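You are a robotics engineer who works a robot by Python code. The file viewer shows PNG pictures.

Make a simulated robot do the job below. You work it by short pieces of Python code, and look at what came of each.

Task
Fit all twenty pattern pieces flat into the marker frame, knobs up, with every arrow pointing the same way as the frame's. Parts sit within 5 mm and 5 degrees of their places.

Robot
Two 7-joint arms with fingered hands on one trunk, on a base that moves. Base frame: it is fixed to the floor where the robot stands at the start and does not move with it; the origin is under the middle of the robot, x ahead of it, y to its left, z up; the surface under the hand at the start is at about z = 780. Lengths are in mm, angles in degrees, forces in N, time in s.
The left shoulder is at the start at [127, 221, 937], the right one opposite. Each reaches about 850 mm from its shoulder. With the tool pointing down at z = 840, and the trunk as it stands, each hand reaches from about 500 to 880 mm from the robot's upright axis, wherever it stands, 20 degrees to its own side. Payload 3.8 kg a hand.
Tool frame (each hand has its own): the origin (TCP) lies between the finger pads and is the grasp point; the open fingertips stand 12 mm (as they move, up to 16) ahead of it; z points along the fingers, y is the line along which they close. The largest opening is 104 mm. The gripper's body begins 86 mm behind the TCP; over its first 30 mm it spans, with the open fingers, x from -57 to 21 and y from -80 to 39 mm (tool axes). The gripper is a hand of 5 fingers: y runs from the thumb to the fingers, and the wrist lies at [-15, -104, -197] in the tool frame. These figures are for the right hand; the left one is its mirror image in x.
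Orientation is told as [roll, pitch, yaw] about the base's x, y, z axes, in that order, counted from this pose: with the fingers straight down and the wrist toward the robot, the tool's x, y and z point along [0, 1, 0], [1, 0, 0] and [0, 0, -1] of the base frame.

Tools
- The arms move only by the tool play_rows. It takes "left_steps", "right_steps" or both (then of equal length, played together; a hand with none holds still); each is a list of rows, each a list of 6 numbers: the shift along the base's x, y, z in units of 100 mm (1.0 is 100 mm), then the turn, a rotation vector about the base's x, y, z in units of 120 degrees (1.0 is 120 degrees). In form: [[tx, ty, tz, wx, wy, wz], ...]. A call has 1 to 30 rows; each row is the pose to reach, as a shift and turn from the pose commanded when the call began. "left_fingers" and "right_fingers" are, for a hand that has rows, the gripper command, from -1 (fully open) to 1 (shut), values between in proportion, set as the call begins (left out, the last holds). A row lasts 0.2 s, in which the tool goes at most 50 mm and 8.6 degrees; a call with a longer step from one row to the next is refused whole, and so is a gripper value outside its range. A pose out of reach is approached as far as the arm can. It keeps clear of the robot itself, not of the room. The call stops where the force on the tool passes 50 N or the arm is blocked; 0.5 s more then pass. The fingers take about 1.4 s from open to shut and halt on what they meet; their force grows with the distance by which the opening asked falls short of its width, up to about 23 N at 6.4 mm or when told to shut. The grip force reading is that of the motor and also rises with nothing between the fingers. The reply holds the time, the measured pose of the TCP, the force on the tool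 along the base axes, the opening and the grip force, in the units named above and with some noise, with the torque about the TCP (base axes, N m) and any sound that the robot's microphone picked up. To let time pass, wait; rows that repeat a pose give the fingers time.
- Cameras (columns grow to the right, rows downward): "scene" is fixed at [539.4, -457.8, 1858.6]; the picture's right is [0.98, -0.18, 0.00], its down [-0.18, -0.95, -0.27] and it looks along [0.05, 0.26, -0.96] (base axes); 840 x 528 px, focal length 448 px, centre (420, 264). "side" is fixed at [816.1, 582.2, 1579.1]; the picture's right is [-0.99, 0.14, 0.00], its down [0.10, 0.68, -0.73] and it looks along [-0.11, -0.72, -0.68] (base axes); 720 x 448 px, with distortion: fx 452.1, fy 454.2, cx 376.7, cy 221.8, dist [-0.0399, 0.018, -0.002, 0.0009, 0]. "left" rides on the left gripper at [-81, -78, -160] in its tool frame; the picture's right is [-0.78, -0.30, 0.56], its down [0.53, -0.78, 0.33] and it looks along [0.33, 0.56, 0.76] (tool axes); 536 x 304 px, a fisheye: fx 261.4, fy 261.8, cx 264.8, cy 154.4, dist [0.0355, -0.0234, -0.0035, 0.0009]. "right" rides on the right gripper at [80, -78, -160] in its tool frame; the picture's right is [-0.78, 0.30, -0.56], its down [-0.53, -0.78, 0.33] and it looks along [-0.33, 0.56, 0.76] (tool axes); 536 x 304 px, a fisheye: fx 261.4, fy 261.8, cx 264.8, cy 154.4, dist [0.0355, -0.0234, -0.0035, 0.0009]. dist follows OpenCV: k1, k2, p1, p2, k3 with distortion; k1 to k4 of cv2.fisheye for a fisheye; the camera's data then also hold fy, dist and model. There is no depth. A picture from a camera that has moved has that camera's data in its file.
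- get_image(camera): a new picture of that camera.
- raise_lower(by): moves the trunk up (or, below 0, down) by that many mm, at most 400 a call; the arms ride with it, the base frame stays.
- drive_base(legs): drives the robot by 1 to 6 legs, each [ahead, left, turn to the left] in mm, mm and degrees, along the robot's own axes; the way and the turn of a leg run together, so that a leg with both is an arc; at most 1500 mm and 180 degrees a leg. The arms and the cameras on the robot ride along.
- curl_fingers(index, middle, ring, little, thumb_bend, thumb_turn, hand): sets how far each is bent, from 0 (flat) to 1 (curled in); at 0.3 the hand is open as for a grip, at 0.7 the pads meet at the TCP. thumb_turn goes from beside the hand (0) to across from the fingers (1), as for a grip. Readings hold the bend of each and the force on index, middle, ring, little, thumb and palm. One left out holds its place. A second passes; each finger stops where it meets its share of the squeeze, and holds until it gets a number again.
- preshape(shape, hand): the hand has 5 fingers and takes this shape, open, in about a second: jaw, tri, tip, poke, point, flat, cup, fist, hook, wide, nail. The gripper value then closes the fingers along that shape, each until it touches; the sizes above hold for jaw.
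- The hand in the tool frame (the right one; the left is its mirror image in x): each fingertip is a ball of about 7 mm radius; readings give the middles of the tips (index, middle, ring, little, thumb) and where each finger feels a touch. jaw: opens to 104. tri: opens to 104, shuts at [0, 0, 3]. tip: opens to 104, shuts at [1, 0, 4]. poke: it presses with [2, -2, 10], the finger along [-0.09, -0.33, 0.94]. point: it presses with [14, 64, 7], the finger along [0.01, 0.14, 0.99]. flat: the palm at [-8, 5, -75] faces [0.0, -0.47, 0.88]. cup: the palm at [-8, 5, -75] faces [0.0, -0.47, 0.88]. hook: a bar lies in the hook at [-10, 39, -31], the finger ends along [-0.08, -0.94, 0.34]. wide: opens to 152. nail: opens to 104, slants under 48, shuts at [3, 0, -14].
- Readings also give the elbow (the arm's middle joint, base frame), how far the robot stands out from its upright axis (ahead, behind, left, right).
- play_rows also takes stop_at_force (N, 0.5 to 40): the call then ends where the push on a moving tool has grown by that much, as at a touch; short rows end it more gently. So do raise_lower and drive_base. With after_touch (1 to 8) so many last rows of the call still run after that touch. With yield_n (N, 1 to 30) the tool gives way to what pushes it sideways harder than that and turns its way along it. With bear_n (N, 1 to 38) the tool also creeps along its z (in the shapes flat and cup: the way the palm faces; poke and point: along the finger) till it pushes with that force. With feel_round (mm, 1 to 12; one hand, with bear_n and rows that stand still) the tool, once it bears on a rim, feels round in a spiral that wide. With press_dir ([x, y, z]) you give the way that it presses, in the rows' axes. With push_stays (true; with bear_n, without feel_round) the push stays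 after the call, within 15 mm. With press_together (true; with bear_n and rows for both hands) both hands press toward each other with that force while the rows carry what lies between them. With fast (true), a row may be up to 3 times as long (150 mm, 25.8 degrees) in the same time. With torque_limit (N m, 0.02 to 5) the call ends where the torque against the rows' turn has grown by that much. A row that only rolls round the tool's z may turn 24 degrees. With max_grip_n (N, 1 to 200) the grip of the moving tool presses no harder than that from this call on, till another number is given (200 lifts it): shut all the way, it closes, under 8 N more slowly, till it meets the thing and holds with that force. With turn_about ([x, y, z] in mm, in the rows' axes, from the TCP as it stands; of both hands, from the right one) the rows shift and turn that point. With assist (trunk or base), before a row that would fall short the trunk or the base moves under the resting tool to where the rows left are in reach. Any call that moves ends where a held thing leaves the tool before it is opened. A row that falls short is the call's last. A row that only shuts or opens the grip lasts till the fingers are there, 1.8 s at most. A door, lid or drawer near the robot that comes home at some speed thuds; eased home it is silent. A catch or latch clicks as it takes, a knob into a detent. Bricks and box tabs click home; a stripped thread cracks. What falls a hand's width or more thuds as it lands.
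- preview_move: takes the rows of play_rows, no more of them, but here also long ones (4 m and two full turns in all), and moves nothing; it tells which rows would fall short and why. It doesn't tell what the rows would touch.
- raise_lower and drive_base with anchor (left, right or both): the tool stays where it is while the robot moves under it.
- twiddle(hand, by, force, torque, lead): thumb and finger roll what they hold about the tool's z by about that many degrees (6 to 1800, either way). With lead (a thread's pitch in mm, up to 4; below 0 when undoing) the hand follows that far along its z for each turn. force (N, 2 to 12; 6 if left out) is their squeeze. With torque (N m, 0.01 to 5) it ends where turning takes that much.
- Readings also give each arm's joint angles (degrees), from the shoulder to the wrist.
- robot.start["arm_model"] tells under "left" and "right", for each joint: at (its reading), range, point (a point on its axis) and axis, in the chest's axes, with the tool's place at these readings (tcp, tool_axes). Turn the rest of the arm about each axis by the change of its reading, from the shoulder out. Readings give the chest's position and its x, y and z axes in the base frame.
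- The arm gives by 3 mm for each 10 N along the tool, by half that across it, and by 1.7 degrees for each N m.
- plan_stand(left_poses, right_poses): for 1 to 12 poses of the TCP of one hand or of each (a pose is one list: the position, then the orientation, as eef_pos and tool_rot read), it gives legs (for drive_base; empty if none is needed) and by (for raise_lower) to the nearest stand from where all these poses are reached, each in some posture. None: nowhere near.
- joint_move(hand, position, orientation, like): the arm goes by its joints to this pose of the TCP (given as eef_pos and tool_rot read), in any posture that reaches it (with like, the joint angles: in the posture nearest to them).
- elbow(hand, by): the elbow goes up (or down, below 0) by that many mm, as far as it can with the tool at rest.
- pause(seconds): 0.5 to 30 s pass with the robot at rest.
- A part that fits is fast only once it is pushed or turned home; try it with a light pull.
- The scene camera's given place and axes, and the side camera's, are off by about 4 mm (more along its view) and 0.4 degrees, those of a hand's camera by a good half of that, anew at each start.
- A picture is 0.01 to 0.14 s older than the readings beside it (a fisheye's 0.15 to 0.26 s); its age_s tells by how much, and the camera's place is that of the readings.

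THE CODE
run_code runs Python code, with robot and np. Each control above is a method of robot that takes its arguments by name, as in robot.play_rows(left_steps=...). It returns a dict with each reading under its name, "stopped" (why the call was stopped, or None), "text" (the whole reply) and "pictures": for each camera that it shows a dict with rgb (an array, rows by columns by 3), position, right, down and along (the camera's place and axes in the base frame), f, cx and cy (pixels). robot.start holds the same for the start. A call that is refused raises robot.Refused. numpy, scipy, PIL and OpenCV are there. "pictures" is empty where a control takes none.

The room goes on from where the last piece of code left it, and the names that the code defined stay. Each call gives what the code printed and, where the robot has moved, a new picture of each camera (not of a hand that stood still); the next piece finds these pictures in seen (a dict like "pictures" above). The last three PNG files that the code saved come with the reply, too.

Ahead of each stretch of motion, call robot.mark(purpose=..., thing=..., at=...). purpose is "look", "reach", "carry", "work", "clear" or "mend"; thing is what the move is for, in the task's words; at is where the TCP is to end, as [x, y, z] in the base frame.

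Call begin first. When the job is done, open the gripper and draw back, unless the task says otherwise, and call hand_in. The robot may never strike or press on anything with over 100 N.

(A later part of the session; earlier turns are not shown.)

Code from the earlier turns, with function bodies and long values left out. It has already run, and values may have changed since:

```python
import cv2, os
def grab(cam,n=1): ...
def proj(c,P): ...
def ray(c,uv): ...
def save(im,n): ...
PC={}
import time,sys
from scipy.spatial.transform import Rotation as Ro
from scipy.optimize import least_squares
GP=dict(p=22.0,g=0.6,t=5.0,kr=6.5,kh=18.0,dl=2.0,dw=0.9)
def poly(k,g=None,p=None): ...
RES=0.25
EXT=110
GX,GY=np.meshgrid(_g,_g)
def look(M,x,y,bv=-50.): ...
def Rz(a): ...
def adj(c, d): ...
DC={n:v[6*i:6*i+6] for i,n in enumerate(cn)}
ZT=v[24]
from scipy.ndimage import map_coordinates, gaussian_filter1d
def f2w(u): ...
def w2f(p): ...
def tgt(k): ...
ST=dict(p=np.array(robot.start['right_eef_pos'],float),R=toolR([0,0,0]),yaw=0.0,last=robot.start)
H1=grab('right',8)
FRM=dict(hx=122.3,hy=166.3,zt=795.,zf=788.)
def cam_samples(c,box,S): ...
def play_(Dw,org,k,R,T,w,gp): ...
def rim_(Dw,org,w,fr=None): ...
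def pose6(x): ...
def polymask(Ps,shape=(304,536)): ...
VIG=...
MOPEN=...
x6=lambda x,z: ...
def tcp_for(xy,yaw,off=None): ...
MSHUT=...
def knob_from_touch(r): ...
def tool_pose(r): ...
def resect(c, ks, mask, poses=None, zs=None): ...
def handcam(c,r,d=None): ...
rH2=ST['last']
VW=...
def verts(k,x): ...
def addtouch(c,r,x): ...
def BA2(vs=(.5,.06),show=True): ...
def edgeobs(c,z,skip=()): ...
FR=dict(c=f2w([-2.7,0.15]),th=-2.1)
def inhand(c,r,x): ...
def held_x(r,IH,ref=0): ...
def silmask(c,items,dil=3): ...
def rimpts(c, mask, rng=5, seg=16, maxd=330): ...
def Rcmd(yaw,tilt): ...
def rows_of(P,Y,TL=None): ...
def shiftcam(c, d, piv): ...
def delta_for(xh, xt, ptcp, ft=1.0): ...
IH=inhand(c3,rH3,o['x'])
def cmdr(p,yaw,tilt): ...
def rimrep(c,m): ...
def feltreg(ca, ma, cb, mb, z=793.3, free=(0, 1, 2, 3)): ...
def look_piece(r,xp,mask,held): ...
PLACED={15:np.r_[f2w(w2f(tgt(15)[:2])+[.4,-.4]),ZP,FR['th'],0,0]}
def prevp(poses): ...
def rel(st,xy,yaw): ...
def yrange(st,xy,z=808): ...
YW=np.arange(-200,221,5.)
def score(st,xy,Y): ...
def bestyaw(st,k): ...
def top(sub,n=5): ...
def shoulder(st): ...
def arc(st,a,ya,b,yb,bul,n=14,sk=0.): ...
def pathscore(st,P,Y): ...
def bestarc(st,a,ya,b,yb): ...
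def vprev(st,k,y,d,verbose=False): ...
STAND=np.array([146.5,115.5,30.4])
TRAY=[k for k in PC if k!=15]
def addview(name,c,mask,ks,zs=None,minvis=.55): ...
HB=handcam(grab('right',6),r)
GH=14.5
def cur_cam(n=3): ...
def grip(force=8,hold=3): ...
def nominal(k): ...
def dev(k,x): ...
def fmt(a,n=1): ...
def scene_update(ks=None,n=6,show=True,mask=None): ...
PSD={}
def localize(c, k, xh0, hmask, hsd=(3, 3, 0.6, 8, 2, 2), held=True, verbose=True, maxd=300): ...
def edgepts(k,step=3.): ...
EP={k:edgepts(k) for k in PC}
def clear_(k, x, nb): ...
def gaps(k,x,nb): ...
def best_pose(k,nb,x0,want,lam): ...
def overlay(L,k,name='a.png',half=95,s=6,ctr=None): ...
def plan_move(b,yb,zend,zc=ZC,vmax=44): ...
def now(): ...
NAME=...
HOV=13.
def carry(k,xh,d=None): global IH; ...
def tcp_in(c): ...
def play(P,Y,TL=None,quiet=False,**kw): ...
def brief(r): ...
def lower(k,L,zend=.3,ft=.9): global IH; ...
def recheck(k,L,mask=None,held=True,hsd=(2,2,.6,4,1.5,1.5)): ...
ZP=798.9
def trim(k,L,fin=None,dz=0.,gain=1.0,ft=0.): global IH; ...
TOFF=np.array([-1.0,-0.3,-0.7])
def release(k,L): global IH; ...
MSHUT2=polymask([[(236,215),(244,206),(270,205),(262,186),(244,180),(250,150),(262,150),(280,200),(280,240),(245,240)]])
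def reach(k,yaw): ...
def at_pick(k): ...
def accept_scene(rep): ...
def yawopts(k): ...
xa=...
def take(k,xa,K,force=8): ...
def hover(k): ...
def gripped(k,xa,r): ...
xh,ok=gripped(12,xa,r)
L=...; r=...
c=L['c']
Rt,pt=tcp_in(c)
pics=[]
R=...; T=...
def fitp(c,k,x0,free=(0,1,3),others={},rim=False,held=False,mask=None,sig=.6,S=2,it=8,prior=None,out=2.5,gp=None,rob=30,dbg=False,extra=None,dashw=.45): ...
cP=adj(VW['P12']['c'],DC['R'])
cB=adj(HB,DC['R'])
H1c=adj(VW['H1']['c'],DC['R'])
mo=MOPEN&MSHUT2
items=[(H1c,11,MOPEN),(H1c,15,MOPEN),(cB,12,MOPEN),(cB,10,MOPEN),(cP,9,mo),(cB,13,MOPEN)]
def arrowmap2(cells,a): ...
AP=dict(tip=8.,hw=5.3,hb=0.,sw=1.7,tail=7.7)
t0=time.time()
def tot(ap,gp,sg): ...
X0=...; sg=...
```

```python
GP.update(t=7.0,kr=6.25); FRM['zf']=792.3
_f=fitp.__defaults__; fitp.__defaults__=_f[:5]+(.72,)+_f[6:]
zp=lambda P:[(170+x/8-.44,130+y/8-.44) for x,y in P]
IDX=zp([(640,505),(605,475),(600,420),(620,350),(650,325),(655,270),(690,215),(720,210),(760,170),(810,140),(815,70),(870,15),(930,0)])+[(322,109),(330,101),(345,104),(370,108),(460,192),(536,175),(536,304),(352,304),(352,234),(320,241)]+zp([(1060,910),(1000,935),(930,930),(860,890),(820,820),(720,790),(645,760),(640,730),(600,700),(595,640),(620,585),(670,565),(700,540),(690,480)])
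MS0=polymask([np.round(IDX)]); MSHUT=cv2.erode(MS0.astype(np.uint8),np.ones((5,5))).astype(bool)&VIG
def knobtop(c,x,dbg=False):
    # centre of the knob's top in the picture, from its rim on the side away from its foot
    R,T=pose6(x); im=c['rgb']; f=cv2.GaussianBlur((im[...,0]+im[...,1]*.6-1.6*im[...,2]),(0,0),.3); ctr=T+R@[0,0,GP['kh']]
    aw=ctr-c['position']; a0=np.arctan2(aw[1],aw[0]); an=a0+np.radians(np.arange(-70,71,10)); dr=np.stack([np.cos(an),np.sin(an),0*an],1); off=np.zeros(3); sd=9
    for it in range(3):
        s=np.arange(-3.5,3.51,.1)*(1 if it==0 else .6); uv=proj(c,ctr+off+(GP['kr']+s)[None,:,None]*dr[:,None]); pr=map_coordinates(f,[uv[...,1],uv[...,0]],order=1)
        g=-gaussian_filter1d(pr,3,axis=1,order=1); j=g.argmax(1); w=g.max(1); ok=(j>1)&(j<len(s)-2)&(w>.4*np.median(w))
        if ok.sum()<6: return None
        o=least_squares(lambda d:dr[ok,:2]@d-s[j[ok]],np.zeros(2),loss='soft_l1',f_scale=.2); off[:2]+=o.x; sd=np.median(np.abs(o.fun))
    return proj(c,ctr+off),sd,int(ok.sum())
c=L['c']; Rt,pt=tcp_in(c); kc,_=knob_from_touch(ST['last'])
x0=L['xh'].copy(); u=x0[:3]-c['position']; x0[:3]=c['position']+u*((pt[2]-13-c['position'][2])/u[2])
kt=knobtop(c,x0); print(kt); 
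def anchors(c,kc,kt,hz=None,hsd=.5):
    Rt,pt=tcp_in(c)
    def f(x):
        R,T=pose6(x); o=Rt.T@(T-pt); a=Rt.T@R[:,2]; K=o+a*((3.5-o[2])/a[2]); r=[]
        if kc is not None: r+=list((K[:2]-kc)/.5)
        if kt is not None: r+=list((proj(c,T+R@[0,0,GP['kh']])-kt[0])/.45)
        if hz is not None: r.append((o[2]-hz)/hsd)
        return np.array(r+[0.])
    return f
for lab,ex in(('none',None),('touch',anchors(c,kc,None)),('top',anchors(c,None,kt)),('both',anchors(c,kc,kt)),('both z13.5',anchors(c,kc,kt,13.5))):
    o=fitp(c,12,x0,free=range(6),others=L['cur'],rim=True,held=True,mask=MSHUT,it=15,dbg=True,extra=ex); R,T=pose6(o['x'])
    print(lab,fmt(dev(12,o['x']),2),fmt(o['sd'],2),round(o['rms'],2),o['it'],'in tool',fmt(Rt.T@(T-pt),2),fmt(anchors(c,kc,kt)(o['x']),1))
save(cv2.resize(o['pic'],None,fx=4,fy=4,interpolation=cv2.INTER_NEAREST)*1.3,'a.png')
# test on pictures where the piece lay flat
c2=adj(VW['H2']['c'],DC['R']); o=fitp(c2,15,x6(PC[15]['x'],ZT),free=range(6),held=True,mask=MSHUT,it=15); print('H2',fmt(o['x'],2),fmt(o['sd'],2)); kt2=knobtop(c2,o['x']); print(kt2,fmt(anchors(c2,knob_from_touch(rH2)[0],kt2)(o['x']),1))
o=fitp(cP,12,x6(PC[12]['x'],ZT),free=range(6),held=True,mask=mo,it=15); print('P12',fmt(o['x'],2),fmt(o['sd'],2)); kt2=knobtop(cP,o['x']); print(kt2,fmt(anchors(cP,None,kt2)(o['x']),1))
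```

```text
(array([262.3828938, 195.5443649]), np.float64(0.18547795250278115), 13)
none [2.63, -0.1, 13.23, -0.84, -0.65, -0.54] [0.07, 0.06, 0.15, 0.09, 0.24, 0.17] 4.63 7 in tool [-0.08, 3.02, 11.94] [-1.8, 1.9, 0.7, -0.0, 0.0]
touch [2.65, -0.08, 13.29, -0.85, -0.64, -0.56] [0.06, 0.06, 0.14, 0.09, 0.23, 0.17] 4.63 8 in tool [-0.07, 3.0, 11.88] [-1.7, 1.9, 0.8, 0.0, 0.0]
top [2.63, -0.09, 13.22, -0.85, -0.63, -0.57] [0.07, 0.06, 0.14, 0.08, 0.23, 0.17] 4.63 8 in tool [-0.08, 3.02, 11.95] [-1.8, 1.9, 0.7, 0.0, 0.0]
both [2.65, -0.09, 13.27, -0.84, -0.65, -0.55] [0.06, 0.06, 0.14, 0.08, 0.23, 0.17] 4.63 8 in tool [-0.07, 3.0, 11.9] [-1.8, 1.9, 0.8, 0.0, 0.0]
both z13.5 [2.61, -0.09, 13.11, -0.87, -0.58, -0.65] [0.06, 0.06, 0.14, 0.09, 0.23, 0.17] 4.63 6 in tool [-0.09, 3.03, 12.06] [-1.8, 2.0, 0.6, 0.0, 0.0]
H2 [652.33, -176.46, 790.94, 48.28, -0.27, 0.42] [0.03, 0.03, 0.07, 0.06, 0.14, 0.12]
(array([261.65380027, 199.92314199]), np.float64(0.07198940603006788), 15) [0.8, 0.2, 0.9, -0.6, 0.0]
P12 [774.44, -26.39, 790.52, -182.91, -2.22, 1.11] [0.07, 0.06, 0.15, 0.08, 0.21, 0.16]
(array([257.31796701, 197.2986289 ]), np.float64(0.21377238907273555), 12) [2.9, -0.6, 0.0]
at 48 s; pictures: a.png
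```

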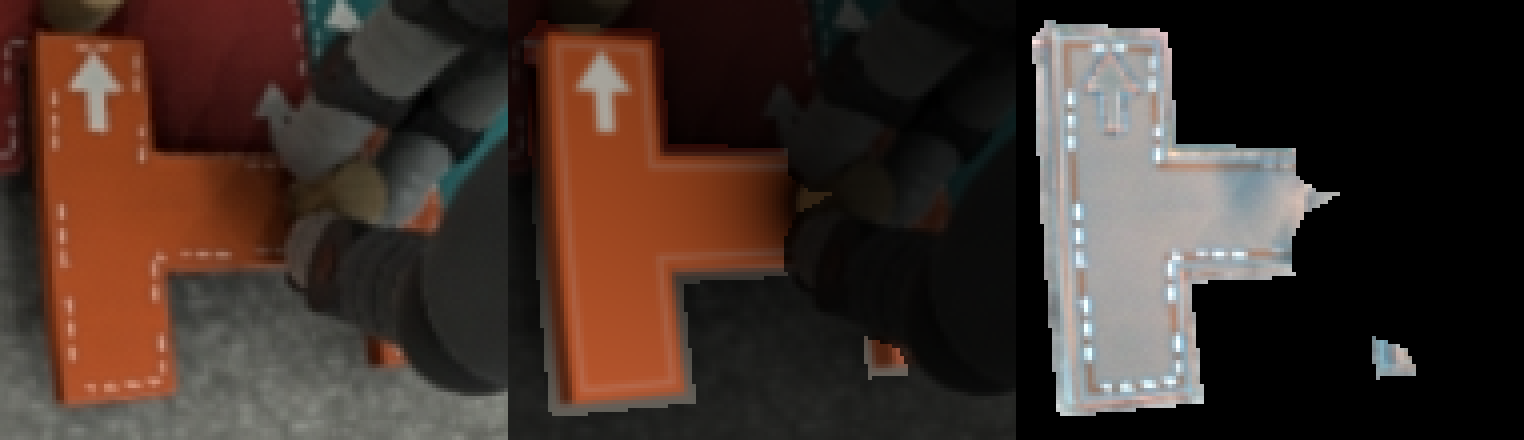

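```python
import inspect
_fitp0=fitp
def fit_held(c,k,x0,cur,mask,prior,held=True,rim=True,touch=True,it=12):
    # image fit, then weigh it (errors are larger than the formal ones) against knob top, touch points and the prior
    o=fitp(c,k,x0,free=range(6),others=cur,rim=rim,held=held,mask=mask,it=it,prior=(prior[0],np.array(prior[1])/2.))
    pw=np.diag(1/(np.array(prior[1])/2.)**2); Hi=o['H']-pw; gi=pw@(o['x']-prior[0]); kt=knobtop(c,o['x']); kc=None
    if kt is not None and kt[1]>.45: kt=None
    T=ST['last'].get('right_touch')
    if touch and T is not None and all(T[i] is not None for i in(0,1,4)): kc=knob_from_touch(ST['last'])[0]+[-.3,.4]
    ex=anchors(c,kc,kt); x=o['x'].copy(); e=ex(x); Je=np.stack([(ex(x+np.eye(6)[j]*.01)-e)/.01 for j in range(6)],1); p2=pw/4; IN=12.
    Hh=Hi/IN+Je.T@Je+p2; x=x+np.linalg.solve(Hh,gi/IN-Je.T@e+p2@(prior[0]-x)); o['raw']=o['x']; o['x']=x; o['sd']=np.sqrt(np.diag(np.linalg.inv(Hh))); o['anch']=ex(x)[:-1]
    return o
def localize(c,k,xh0,hmask,hsd=(3,3,.6,8,2,2),held=True,verbose=True,maxd=300):
    oh=None; cc=c; tot=np.zeros(6); cur={j:x.copy() for j,x in PLACED.items() if j!=k}; xh=None if xh0 is None else np.array(xh0,float); xp=None if xh is None else xh.copy()
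    for rd in range(2):
        if xh is not None:
            oh=fit_held(cc,k,xh,cur,hmask,(xp,hsd),held=held,it=12 if rd==0 else 8); xh=oh['x']
        m=hmask&silmask(cc,[(k,xh)],3) if xh is not None else hmask
        fits={}
        for j,x in cur.items():
            if np.linalg.norm(x[:3]-cc['position'])>maxd: continue
            R,T=pose6(x); Q=np.c_[np.array(PC[j]['cells'])*22.,np.zeros(len(PC[j]['cells']))]@R.T+T
            if ((Q-cc['position'])@cc['along']).min()<10: continue
            uv=proj(cc,Q); ins=(uv.min(1)>3)&(uv[:,0]<532)&(uv[:,1]<300); ins&=m[np.clip(uv[:,1],0,303).astype(int),np.clip(uv[:,0],0,535).astype(int)]
            if ins.sum()<3: continue
            o=fitp(cc,j,x,free=(0,1,2,3),others=cur,rim=True,mask=m,it=9 if rd==0 else 4,prior=(x,(4,4,2.5 if rd==0 else 1.0,2,1,1)),out=1.5)
            if o is not None and o['rms']<10: fits[j]=o
        E=rimpts(cc,m,rng=4.5 if rd==0 else 2,seg=12)
        if cur: 
            sm=silmask(cc,list(cur.items()),2); E=[e for e in E if e[0][0]=='o' or sm[int(e[3][1]),int(e[3][0])]]
        js=list(fits); piv=np.r_[xh[:2] if xh is not None else cc['position'][:2],ZP]; Ws={}
        for j in js:
            C=np.linalg.inv(fits[j]['H'])*6; u=np.r_[fits[j]['x'][:3]-cc['position'],0]; dist=np.linalg.norm(u); u/=dist
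            C+=np.diag([.08,.08,.08,.1])**2+np.outer(u,u)*(dist*.0025)**2; Ws[j]=np.linalg.cholesky(np.linalg.inv(C)).T
        D=ray(cc,[e[3] for e in E]) if E else None; cntE={n:sum(e[0]==n for e in E) for n in set(e[0] for e in E)}
        def tf(d): R=Ro.from_rotvec(np.radians([d[4],d[5],d[3]])).as_matrix(); return R,lambda X:(X-piv)@R.T+piv+d[:3]
        def res(v):
            d=v[:6]; R,f=tf(d); r=[(d+tot)/[3,3,2.5,.4,.15,.15]]
            for i,j in enumerate(js):
                e=v[6+3*i:9+3*i]; x=fits[j]['x']; X=f(x[:3]); r.append(Ws[j]@np.r_[X-PLACED[j][:3]-[e[0],e[1],0],x[3]+d[3]-PLACED[j][3]-e[2]]); r.append(e/np.array(PSD.get(j,(.3,.3,.35))))
            if E:
                o_=f(cc['position']); Dd=D@R.T; U=w2f((o_+Dd*((FRM['zt']-o_[2])/Dd[:,2])[:,None])[:,:2])
                r.append(np.array([(u-e[1])@e[2]/(.15*np.sqrt(1+cntE[e[0]]*.7)) for u,e in zip(U,E)]))
            return np.concatenate(r)
        o=least_squares(res,np.zeros(6+3*len(js)),loss='soft_l1',f_scale=1.5); d=o.x[:6]; tot+=d; R,f=tf(d); sdv=np.sqrt(np.diag(np.linalg.inv(o.jac.T@o.jac)))
        q=dict(cc); q['position']=f(cc['position'])
        for n in('right','down','along'): q[n]=R@cc[n]
        cc=q
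        for i,j in enumerate(js): cur[j]=PLACED[j]+np.array([o.x[6+3*i],o.x[7+3*i],0,o.x[8+3*i],0,0])
        if xh is not None:
            xh=np.r_[f(xh[:3]),xh[3:]+d[3:]]; xp=np.r_[f(xp[:3]),xp[3:]+d[3:]]
    if verbose:
        print(' view corr',fmt(tot,2),'sd',fmt(sdv[:4],2),'cost',round(o.cost,1),'rim',cntE)
        print(' nb',{j:fmt(dev(j,cur[j])[[0,1,3]])+['dz',round(float(f(fits[j]['x'][:3])[2]-ZP),1)] for j in js})
        if oh: Rt,pt=tcp_in(cc); print(' held dev',fmt(dev(k,xh),2),'sd',fmt(oh['sd'],2),'rms',round(oh['rms'],1),'anch',fmt(oh['anch']),'in tool',fmt(Rt.T@(xh[:3]-pt)))
    return dict(c=cc,xh=xh,cur=cur,tot=tot,js=js,oh=oh)
IH=(IH[0],np.array([0,2.8,12.3])); L=hover(12)
r,fin=lower(12,L); L=recheck(12,L); overlay(L,12)
```

```text
view corr [2.49, 0.17, 0.97, 0.06, 0.0, -0.0] sd [0.1, 0.29, 0.5, 0.11] cost 1.0 rim {'o+x': 11, '+x': 6, 'o-y': 13}
 nb {15: [0.2, -0.1, -0.1, 'dz', 0.4]}
 held dev [2.69, 0.12, 13.63, -0.91, -0.4, -0.68] sd [0.19, 0.19, 0.35, 0.29, 0.76, 0.57] rms 4.7 anch [-1.2, 1.1, 0.8, 0.2] in tool [-0.1, 3.0, 12.0]
 drop [0.61, 0.52, 0.01] {15: 1.0, 11: 0.9} final [0.39, 0.19, 0.05] {15: 1.2, 11: 0.7}
t 50.2 stop stopped in row 8 (right hand): the force on the tool changed by as muc read-cmd [-0.9, -0.6, 0.2] F [1.2, 0.3, 1.3] w 2.9 ff [5.7, 5.3, 7.4] q [64.0, 119.0, -75.0, 49.0, 90.0, -81.0, 89.0] elz 1032.3 []
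 view corr [2.56, 1.04, 0.36, -0.38, -0.0, -0.02] sd [0.1, 0.28, 0.45, 0.11] cost 1.3 rim {'o+x': 10, '+x': 6, 'o-y': 13}
 nb {15: [0.2, -0.1, -0.2, 'dz', 0.4]}
 held dev [0.16, 1.26, 0.96, 1.4, -0.3, 0.6] sd [0.18, 0.19, 0.37, 0.29, 0.76, 0.57] rms 5.1 anch [-2.0, 0.8, 1.4, -0.1] in tool [-0.4, 2.9, 12.0]
 gaps {15: 0.7, 11: 0.5}
at 50 s; pictures: scene, right, side, a.png
```

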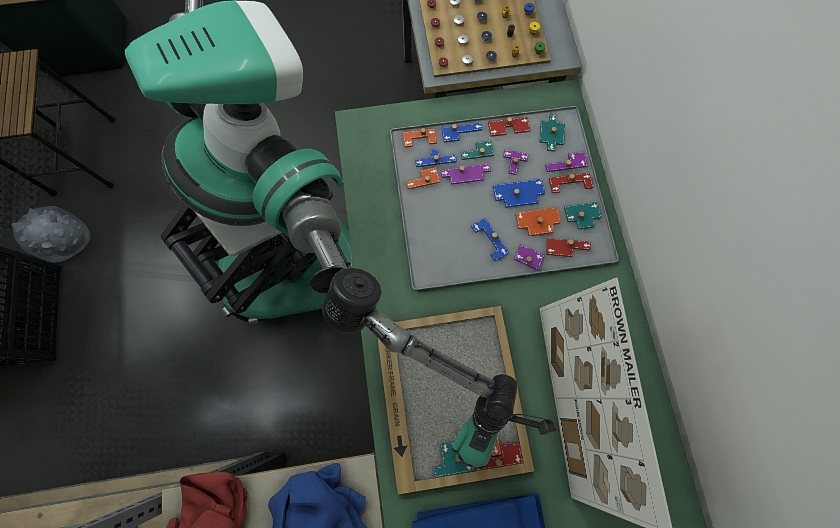

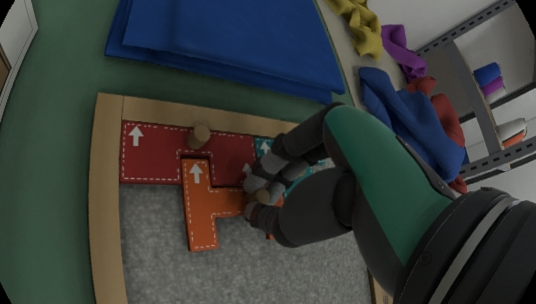

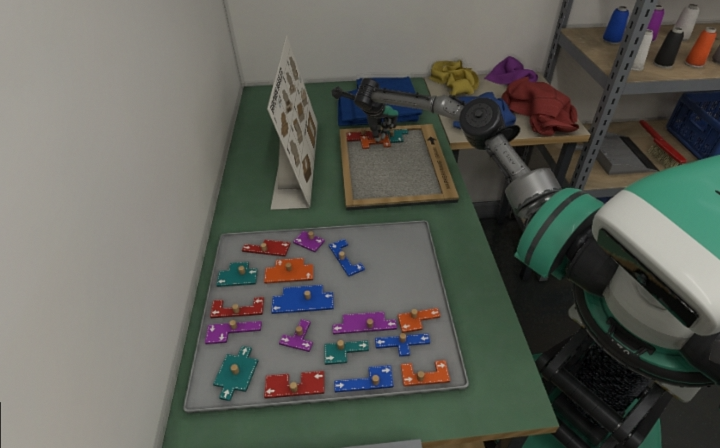

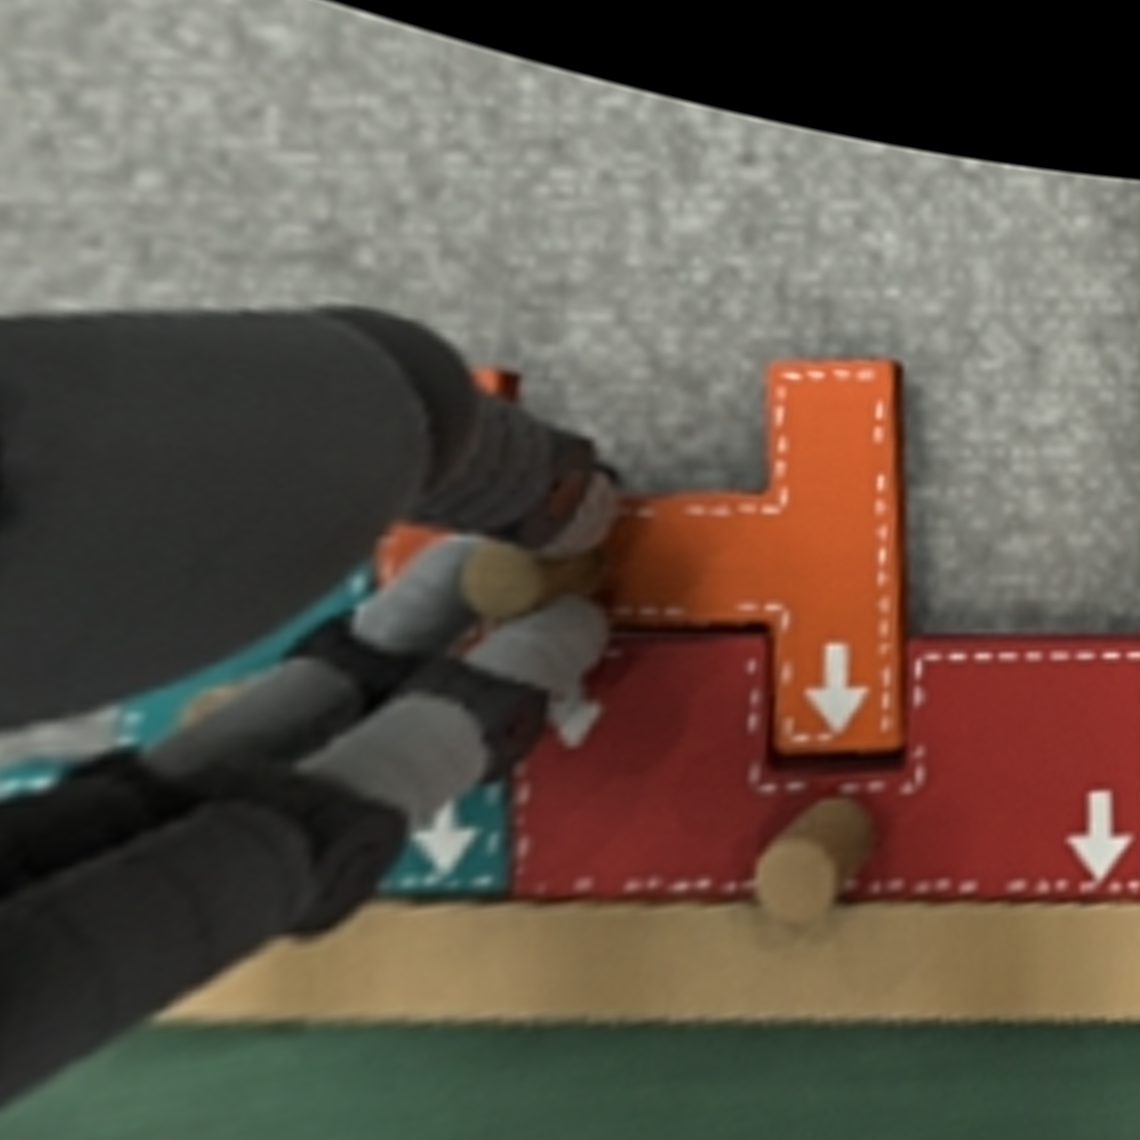

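```python
r=trim(12,L,dz=.2); L=recheck(12,L)
for k in(3,19,16,13,18,1): yawopts(k)
```

```text
trim by [0.25, -1.13, 0.2] -1.35
t 50.8 stop None read-cmd [-1.1, -0.5, -0.4] F [-1.1, 0.8, 1.5] w 2.9 ff [5.3, 6.2, 7.3] q [64.0, 118.0, -74.0, 47.0, 90.0, -82.0, 89.0] elz 1027.0 []
 view corr [2.4, 1.87, 0.04, 0.83, -0.0, 0.01] sd [0.1, 0.29, 0.46, 0.11] cost 2.8 rim {'o+x': 10, '+x': 6, 'o-y': 13}
 nb {15: [0.2, -0.2, -0.2, 'dz', 0.5]}
 held dev [0.15, 1.02, 0.83, 1.29, -0.5, 0.87] sd [0.18, 0.18, 0.37, 0.29, 0.76, 0.57] rms 4.8 anch [-1.4, 1.1, 1.3, -0.2] in tool [-0.5, 2.9, 12.0]
 gaps {15: 0.8, 11: 0.6}
3 d -89 {-20: 12, -10: 16, 0: 17, 10: 16, 20: 15, 30: 15, 40: 15, 50: 15, 60: 15, 70: 8, 80: 1, 90: 0}
19 d 125 {-150: 2, -140: 6, -130: 4}
19 d -235 {60: 2}
16 d 157 {-180: 3, -170: 3, -160: 2}
16 d -203 {20: 0, 30: 13, 40: 14, 50: 11, 60: 7, 70: 3, 150: 0, 160: 4, 170: 3}
13 d -89 {-100: 6, -90: 9, -80: 11, -70: 11, -60: 11, -50: 8, -40: 4, 120: 3, 130: 4}
18 d -89 {-80: 0, -70: 6, -60: 12, -50: 17, -40: 17, -30: 14, -20: 11, -10: 8, 0: 4, 10: 4, 20: 4}
1 d 91 {-70: 2, -60: 2}
at 51 s; pictures: scene, side
```

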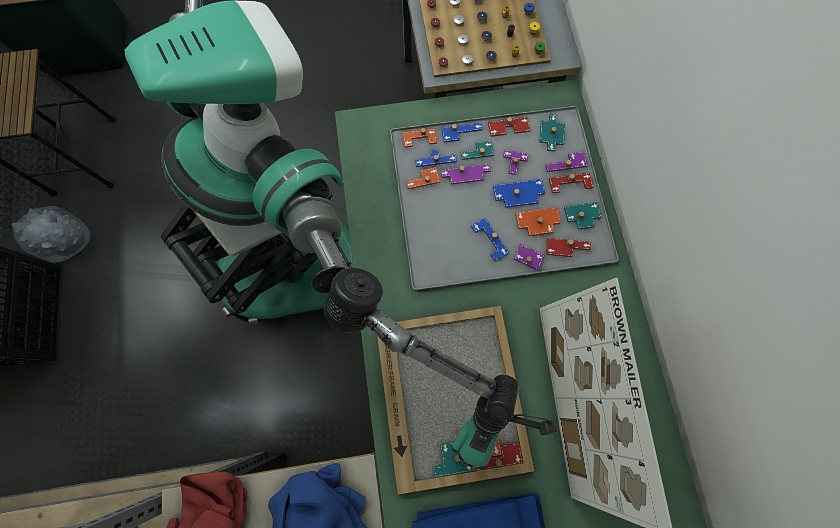

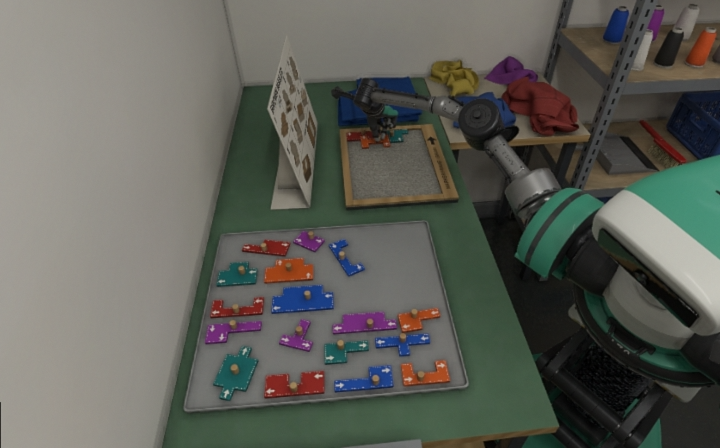

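```python
r=robot.pause(seconds=0.5); ST['last']=r; brief(r); print(r.get('right_mean force')); L=recheck(12,L)
```

```text
t 51.3 stop None read-cmd [-1.1, -0.5, -0.4] F [0.6, 0.1, 0.9] w 2.9 ff [5.3, 5.9, 7.4] q [64.0, 118.0, -74.0, 47.0, 90.0, -82.0, 89.0] elz 1027.0 []
[-0.29, 0.22, 0.91]
 view corr [3.34, 1.18, 0.05, -0.04, -0.0, 0.0] sd [0.1, 0.28, 0.45, 0.11] cost 1.3 rim {'o+x': 10, '+x': 5, 'o-y': 13}
 nb {15: [0.2, -0.1, -0.2, 'dz', 0.4]}
 held dev [0.98, 0.4, 0.68, 0.3, -0.31, 0.78] sd [0.19, 0.18, 0.37, 0.29, 0.76, 0.57] rms 4.8 anch [0.4, 0.6, 0.9, -0.3] in tool [-0.6, 3.0, 12.1]
 gaps {15: 0.5, 11: 0.9}
at 51 s; pictures: scene, side
```

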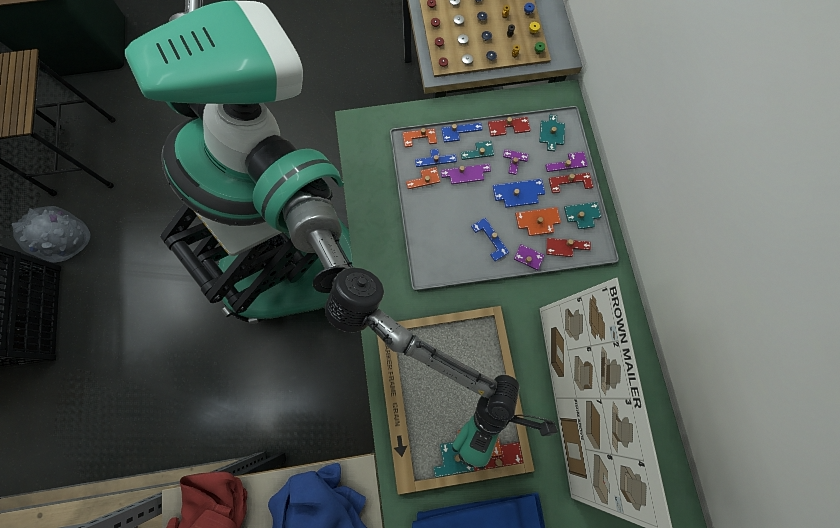

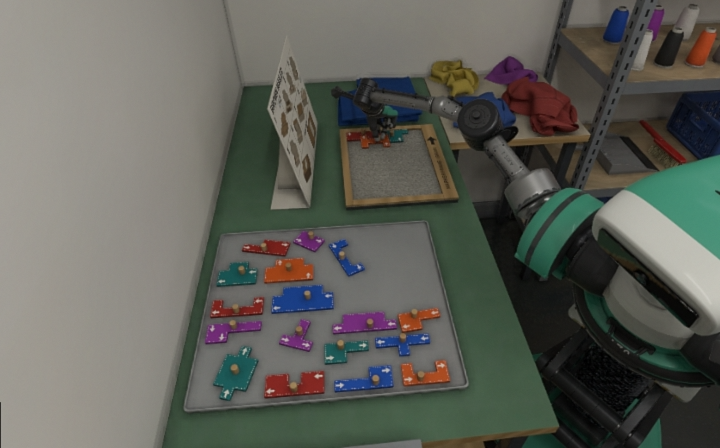

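```python
ZP=799.2
for j in PLACED: PLACED[j][2]=ZP
def settle(P,Y,TL,n=2): return np.vstack([P]+[P[-1]]*n),np.r_[Y,[Y[-1]]*n],np.vstack([TL]+[TL[-1]]*n)
FOFF=np.array([2.3,.8,0.1])
def visible(k,yaw):
    t=nominal(k); c=handcam(dict(H1),cmdr(np.r_[tcp_for(t,yaw),ZP+HOV+14],yaw,[0,0]),DC['R']); x=t+[0,0,HOV,0,0,0]; R,T=pose6(x)
    def seen_(Q,m):
        uv=proj(c,Q); ok=(uv.min(1)>2)&(uv[:,0]<533)&(uv[:,1]<301); return ok&m[np.clip(uv[:,1],0,303).astype(int),np.clip(uv[:,0],0,535).astype(int)]
    a=seen_(np.c_[EP[k],0*EP[k][:,0]]@R.T+T,MSHUT).mean(); m=MSHUT&silmask(c,[(k,x)],2); n=0
    for j,xo in PLACED.items():
        Q=np.c_[np.array(PC[j]['cells'])*22.,np.zeros(len(PC[j]['cells']))]@Rz(xo[3]).T+xo[:3]; n+=(seen_(Q,m)&(np.linalg.norm(Q-T,axis=1)<130)).sum()
    return round(float(a),2),int(n)
def yawopts(k):
    x=PC[k]['x']; t=tgt(k); d0=(t[2]-x[2]+180)%360-180
    for d in(d0,d0-360*np.sign(d0)):
        if abs(d)>240: continue
        m=np.minimum(score(STAND,x,YW),score(STAND,t,YW+d)); print(k,'d',round(d),{int(y):(int(v),*visible(k,y+d)) for y,v in zip(YW,m) if v>-3 and y%10==0})
def reach(k,yaw):
    x=PC[k]['x']; b=tcp_for(x,yaw)-TOFF[:2]; z=ZT+GH-TOFF[2]; P,Y,TL,ok=plan_move(b,yaw,z)
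    if not ok: return None
    robot.mark(purpose='reach',thing=NAME[k]+' pattern piece',at=[float(b[0]),float(b[1]),float(z)])
    return play(*settle(P,Y,TL,1))
def carry(k,xh,d=None):
    global IH
    IH=inhand(None,now(),xh); t=nominal(k); t=best_pose(k,PLACED,t,1.8,.12); dd=(t[3]-xh[3]+180)%360-180
    if d is not None: dd+=360*np.round((d-dd)/360)
    yb=ST['yaw']+dd; b=tcp_for(t,yb,IH[1][:2])-FOFF[:2]; P,Y,TL,ok=plan_move(b,yb,ZP+HOV+IH[1][2]-FOFF[2])
    if not ok: return None
    robot.mark(purpose='carry',thing=NAME[k]+' pattern piece to its place in the marker frame',at=[float(b[0]),float(b[1]),float(ZP+IH[1][2])])
    return play(*settle(P,Y,TL,2))
HOV=14.
L=release(12,L); yawopts(3)
```

```text
t 52.8 stop None read-cmd [-1.0, -0.7, -0.9] F [-0.6, 0.0, 0.2] w 25.2 ff [0.0, 0.0, 0.1] q [64.0, 118.0, -75.0, 47.0, 90.0, -82.0, 89.0] elz 1027.0 []
 view corr [3.44, 1.01, -0.51, -0.07, -0.01, 0.0] sd [0.1, 0.29, 0.47, 0.12] cost 1.4 rim {'o+x': 10, '+x': 5, 'o-y': 12}
 nb {15: [0.2, -0.2, -0.1, 'dz', 0.3]}
 held dev [1.47, 0.88, 2.11, 0.24, -1.05, 1.64] sd [0.19, 0.2, 0.41, 0.31, 0.79, 0.6] rms 5.2 anch [-16.3, -6.3] in tool [-0.6, 2.2, 9.8]
 gaps {15: 0.1, 11: 1.4}
3 d -89 {-20: (12, 0.57, 3), -10: (16, 0.53, 1), 0: (17, 0.45, 1), 10: (16, 0.43, 1), 20: (15, 0.45, 3), 30: (15, 0.45, 5), 40: (15, 0.46, 6), 50: (15, 0.48, 8), 60: (15, 0.5, 10), 70: (8, 0.55, 7), 80: (1, 0.65, 7), 90: (0, 0.68, 7), 100: (0, 0.69, 6)}
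at 53 s; pictures: scene, right, side
```

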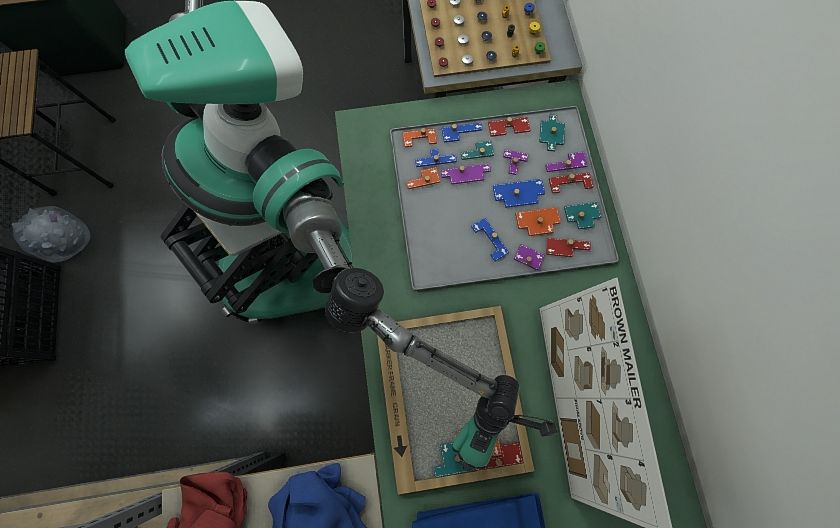

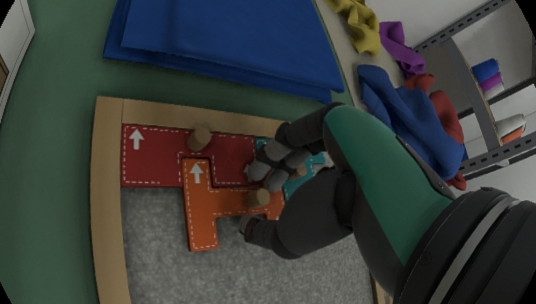

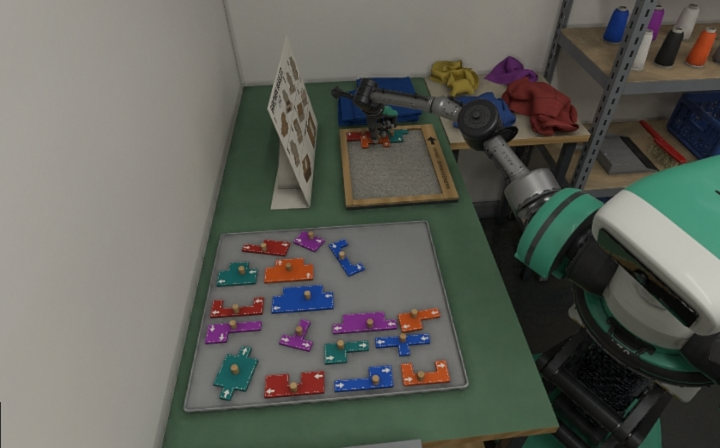

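```python
def knobtop(c,x,dbg=False):
    R,T=pose6(x); im=cv2.GaussianBlur(c['rgb'],(0,0),.3); ctr=T+R@[0,0,GP['kh']]; u=proj(c,ctr); w=im[int(round(u[1]))-1:int(round(u[1]))+2,int(round(u[0]))-1:int(round(u[0]))+2].mean((0,1))
    if not(w[0]>w[1]*1.05 and w[1]>w[2]*1.2 and w[0]<w[1]*1.6): return None
    aw=ctr-c['position']; a0=np.arctan2(aw[1],aw[0]); an=a0+np.radians(np.arange(-70,71,10)); dr=np.stack([np.cos(an),np.sin(an),0*an],1); off=np.zeros(3); sd=9
    wn=w/np.linalg.norm(w); f=-np.linalg.norm(im-(im@wn)[...,None]*wn,axis=2)
    for it in range(3):
        s=np.arange(-3.5,3.51,.1)*(.8 if it==0 else .6); uv=proj(c,ctr+off+(GP['kr']+s)[None,:,None]*dr[:,None]); pr=map_coordinates(f,[uv[...,1],uv[...,0]],order=1)
        g=-gaussian_filter1d(pr,3,axis=1,order=1); j=g.argmax(1); w=g.max(1); ok=(j>1)&(j<len(s)-2)&(w>.4*np.median(w))
        if ok.sum()<6: return None
        o=least_squares(lambda d:dr[ok,:2]@d-s[j[ok]],np.zeros(2),loss='soft_l1',f_scale=.2); off[:2]+=o.x; sd=np.median(np.abs(o.fun))
    if np.linalg.norm(off)>1.6: return None
    return proj(c,ctr+off),sd,int(ok.sum())
def lying(k,x,c=None):
    # locate the camera, then piece k lying flat
    c=cur_cam() if c is None else c; m=MOPEN&MSHUT2; x=x.copy(); x[2]=ZP; x[4:]=0; PLACED[k]=x; PSD[k]=(1.5,1.5,1.5)
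    L=localize(c,None,None,m); PSD.pop(k)
    for j in L['js']: PLACED[j]=L['cur'][j]
    return L
L=lying(12,np.r_[f2w(w2f(tgt(12)[:2])+[1,.4]),ZP,FR['th']+.3,0,0],handcam(grab('right',3),now(),DC['R']))
TOFF=np.array([-1.0,-0.5,-1.0])
r=reach(3,50.)
if r is not None and not r['stopped']: xa,K,rep=at_pick(3); rep_,_=scene_update()
```

```text
view corr [3.49, 0.96, -0.37, -0.05, -0.0, -0.01] sd [0.11, 0.28, 0.41, 0.11] cost 1.0 rim {'o+x': 10, '+x': 5, 'o-y': 12}
 nb {15: [0.3, -0.2, -0.1, 'dz', 0.0], 12: [1.2, 0.6, 0.1, 'dz', 0.1]}
path rows 27 bulge 0 -0.3 score 11 ok
t 59.9 stop stopped in row 28 (right hand): the arm was blocked (forearm on someth read-cmd [0.0, 0.0, 0.0] F [-0.1, 0.7, -0.6] w 25.3 ff [0.0, 0.1, 0.0] q [84.0, 52.0, -33.0, 84.0, 68.0, -81.0, -3.0] elz 860.6 []
at 60 s; hardest press of base, trunk or arm so far: 58 N; pictures: scene, right, side
```

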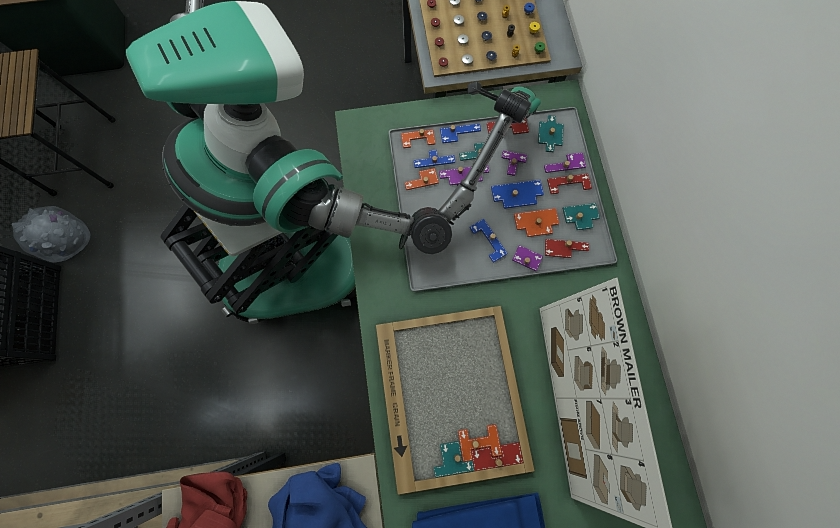

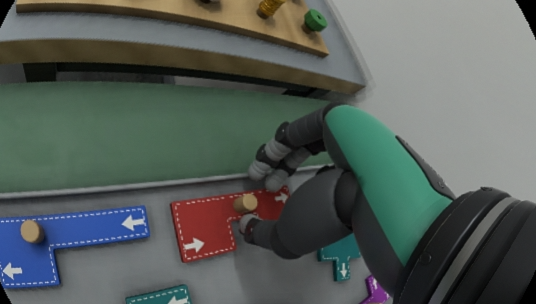

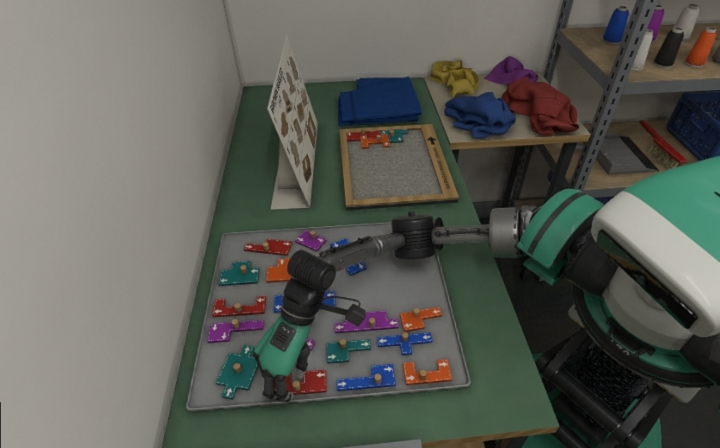

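```python
print(ST['last']['text'][ST['last']['text'].find('right_eef'):]); print(ST['p'],ST['yaw'])
S5=adj(grab('scene',8),DC['SC']); D5=adj(grab('side',8),DC['SD'])
for k in TRAY:
    x=x6(PC[k]['x'],ZT); a=fitp(S5,k,x+[-3,-3,0,0,0,0],sig=.35,S=3,it=12); b=fitp(D5,k,x+[-3,-3,0,0,0,0],sig=.6,S=3,it=12)
    print(k,fmt((a['x']-x)[[0,1,3]]),round(a['rms']),fmt((b['x']-x)[[0,1,3]]),round(b['rms']))
rep_,_=scene_update()
save(cv2.resize(D5['rgb'][170:420,180:620],None,fx=3.5,fy=3.5,interpolation=cv2.INTER_CUBIC)*1.4,'a.png')
```

```text
right_eef_pos: [909.6, 174.0, 813.2]
right_tool_rot: [-0.4, -0.7, 49.9]
right_contact_force: [-0.1, 0.7, -0.6]
right_ft_torque: [0.0, -0.03, 0.0]
right_gripper_width: 25.3
right_gripper_force: 0.0
right_shape: tri
right_bend: [0.59, 0.6, 0.95, 0.96, 0.6, 1.0]
right_finger forces: [0.0, 0.1, 0.0, 0.1, 0.0, 0.1]
right_fingertips: [[9.1, 20.1, 3.7], [-8.4, 19.8, 3.4], [-24.9, -8.0, -56.3], [-35.6, -8.1, -62.0], [0.6, -20.9, 2.6]]
right_joint angles: [84.5, 52.1, -32.8, 84.2, 67.5, -81.2, -2.6]
right_elbow: [632.7, -111.6, 860.6]
right joints allow a turn about the tool's z of: [140.0, -70.0]
the right forearm leant on something, up to 58 N
trunk travel left (down, up): [-49.0, 407.0]
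robot x, y, heading: [150.4, 114.4, 30.6]
stands out: [750.0, 369.0, 522.0, 515.0]
chest position: [223.7, 160.7, 951.6]
chest axes: [[0.7855, 0.4584, -0.4158], [-0.5043, 0.8635, -0.0006], [0.3588, 0.2101, 0.9095]]
hardest press of base, trunk or arm so far: 58 N
stops so far: 1
stopped in row 28 (right hand): the arm was blocked (forearm on something outside); the commanded pose is now the measured one
[909.6 174.  813.2] 49.89999999999999
1 [-4.5, -1.9, 0.1] 8 [-4.4, -1.9, 0.0] 5
2 [-4.4, -1.9, 0.1] 8 [-4.6, -2.1, 0.2] 5
3 [-4.2, -2.8, 0.9] 12 [-4.6, -1.8, 0.6] 8
4 [-4.5, -1.9, -0.2] 7 [-4.5, -2.1, -0.0] 5
5 [-4.6, -1.9, 0.1] 8 [-4.6, -2.0, -0.0] 6
6 [-4.8, -2.8, -1.6] 11 [-4.5, -1.9, -0.1] 5
7 [-4.5, -1.8, -0.0] 8 [-0.2, 2.5, -5.4] 10
8 [-4.5, -1.8, -0.1] 7 [-4.6, -2.1, -0.1] 5
9 [-4.5, -2.0, -0.0] 7 [-4.5, -2.0, 0.1] 5
10 [-4.6, -2.1, 0.1] 11 [-4.3, -2.2, 0.2] 9
13 [-4.5, -1.8, 0.0] 7 [-4.6, -2.5, 0.4] 10
14 [-4.4, -1.8, 0.0] 8 [-4.6, -2.2, -0.0] 5
16 [-4.6, -2.0, 0.0] 8 [-4.4, -2.2, 0.0] 9
17 [-4.6, -2.2, -0.0] 6 [-5.5, -2.0, 0.5] 9
18 [-4.7, -1.8, 0.1] 7 [-4.5, -2.2, 0.2] 5
19 [-4.6, -1.9, 0.4] 7 [-4.5, -2.1, 0.3] 4
20 [-4.6, -1.9, 0.1] 7 [-4.7, -2.3, 0.1] 5
scene: {15: [-0.1, -0.1, -0.1, 9], 11: [0.4, 0.6, 0.2, 8], 12: [0.7, 0.6, 0.1, 9]}
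at 60 s; hardest press of base, trunk or arm so far: 58 N; pictures: a.png
```

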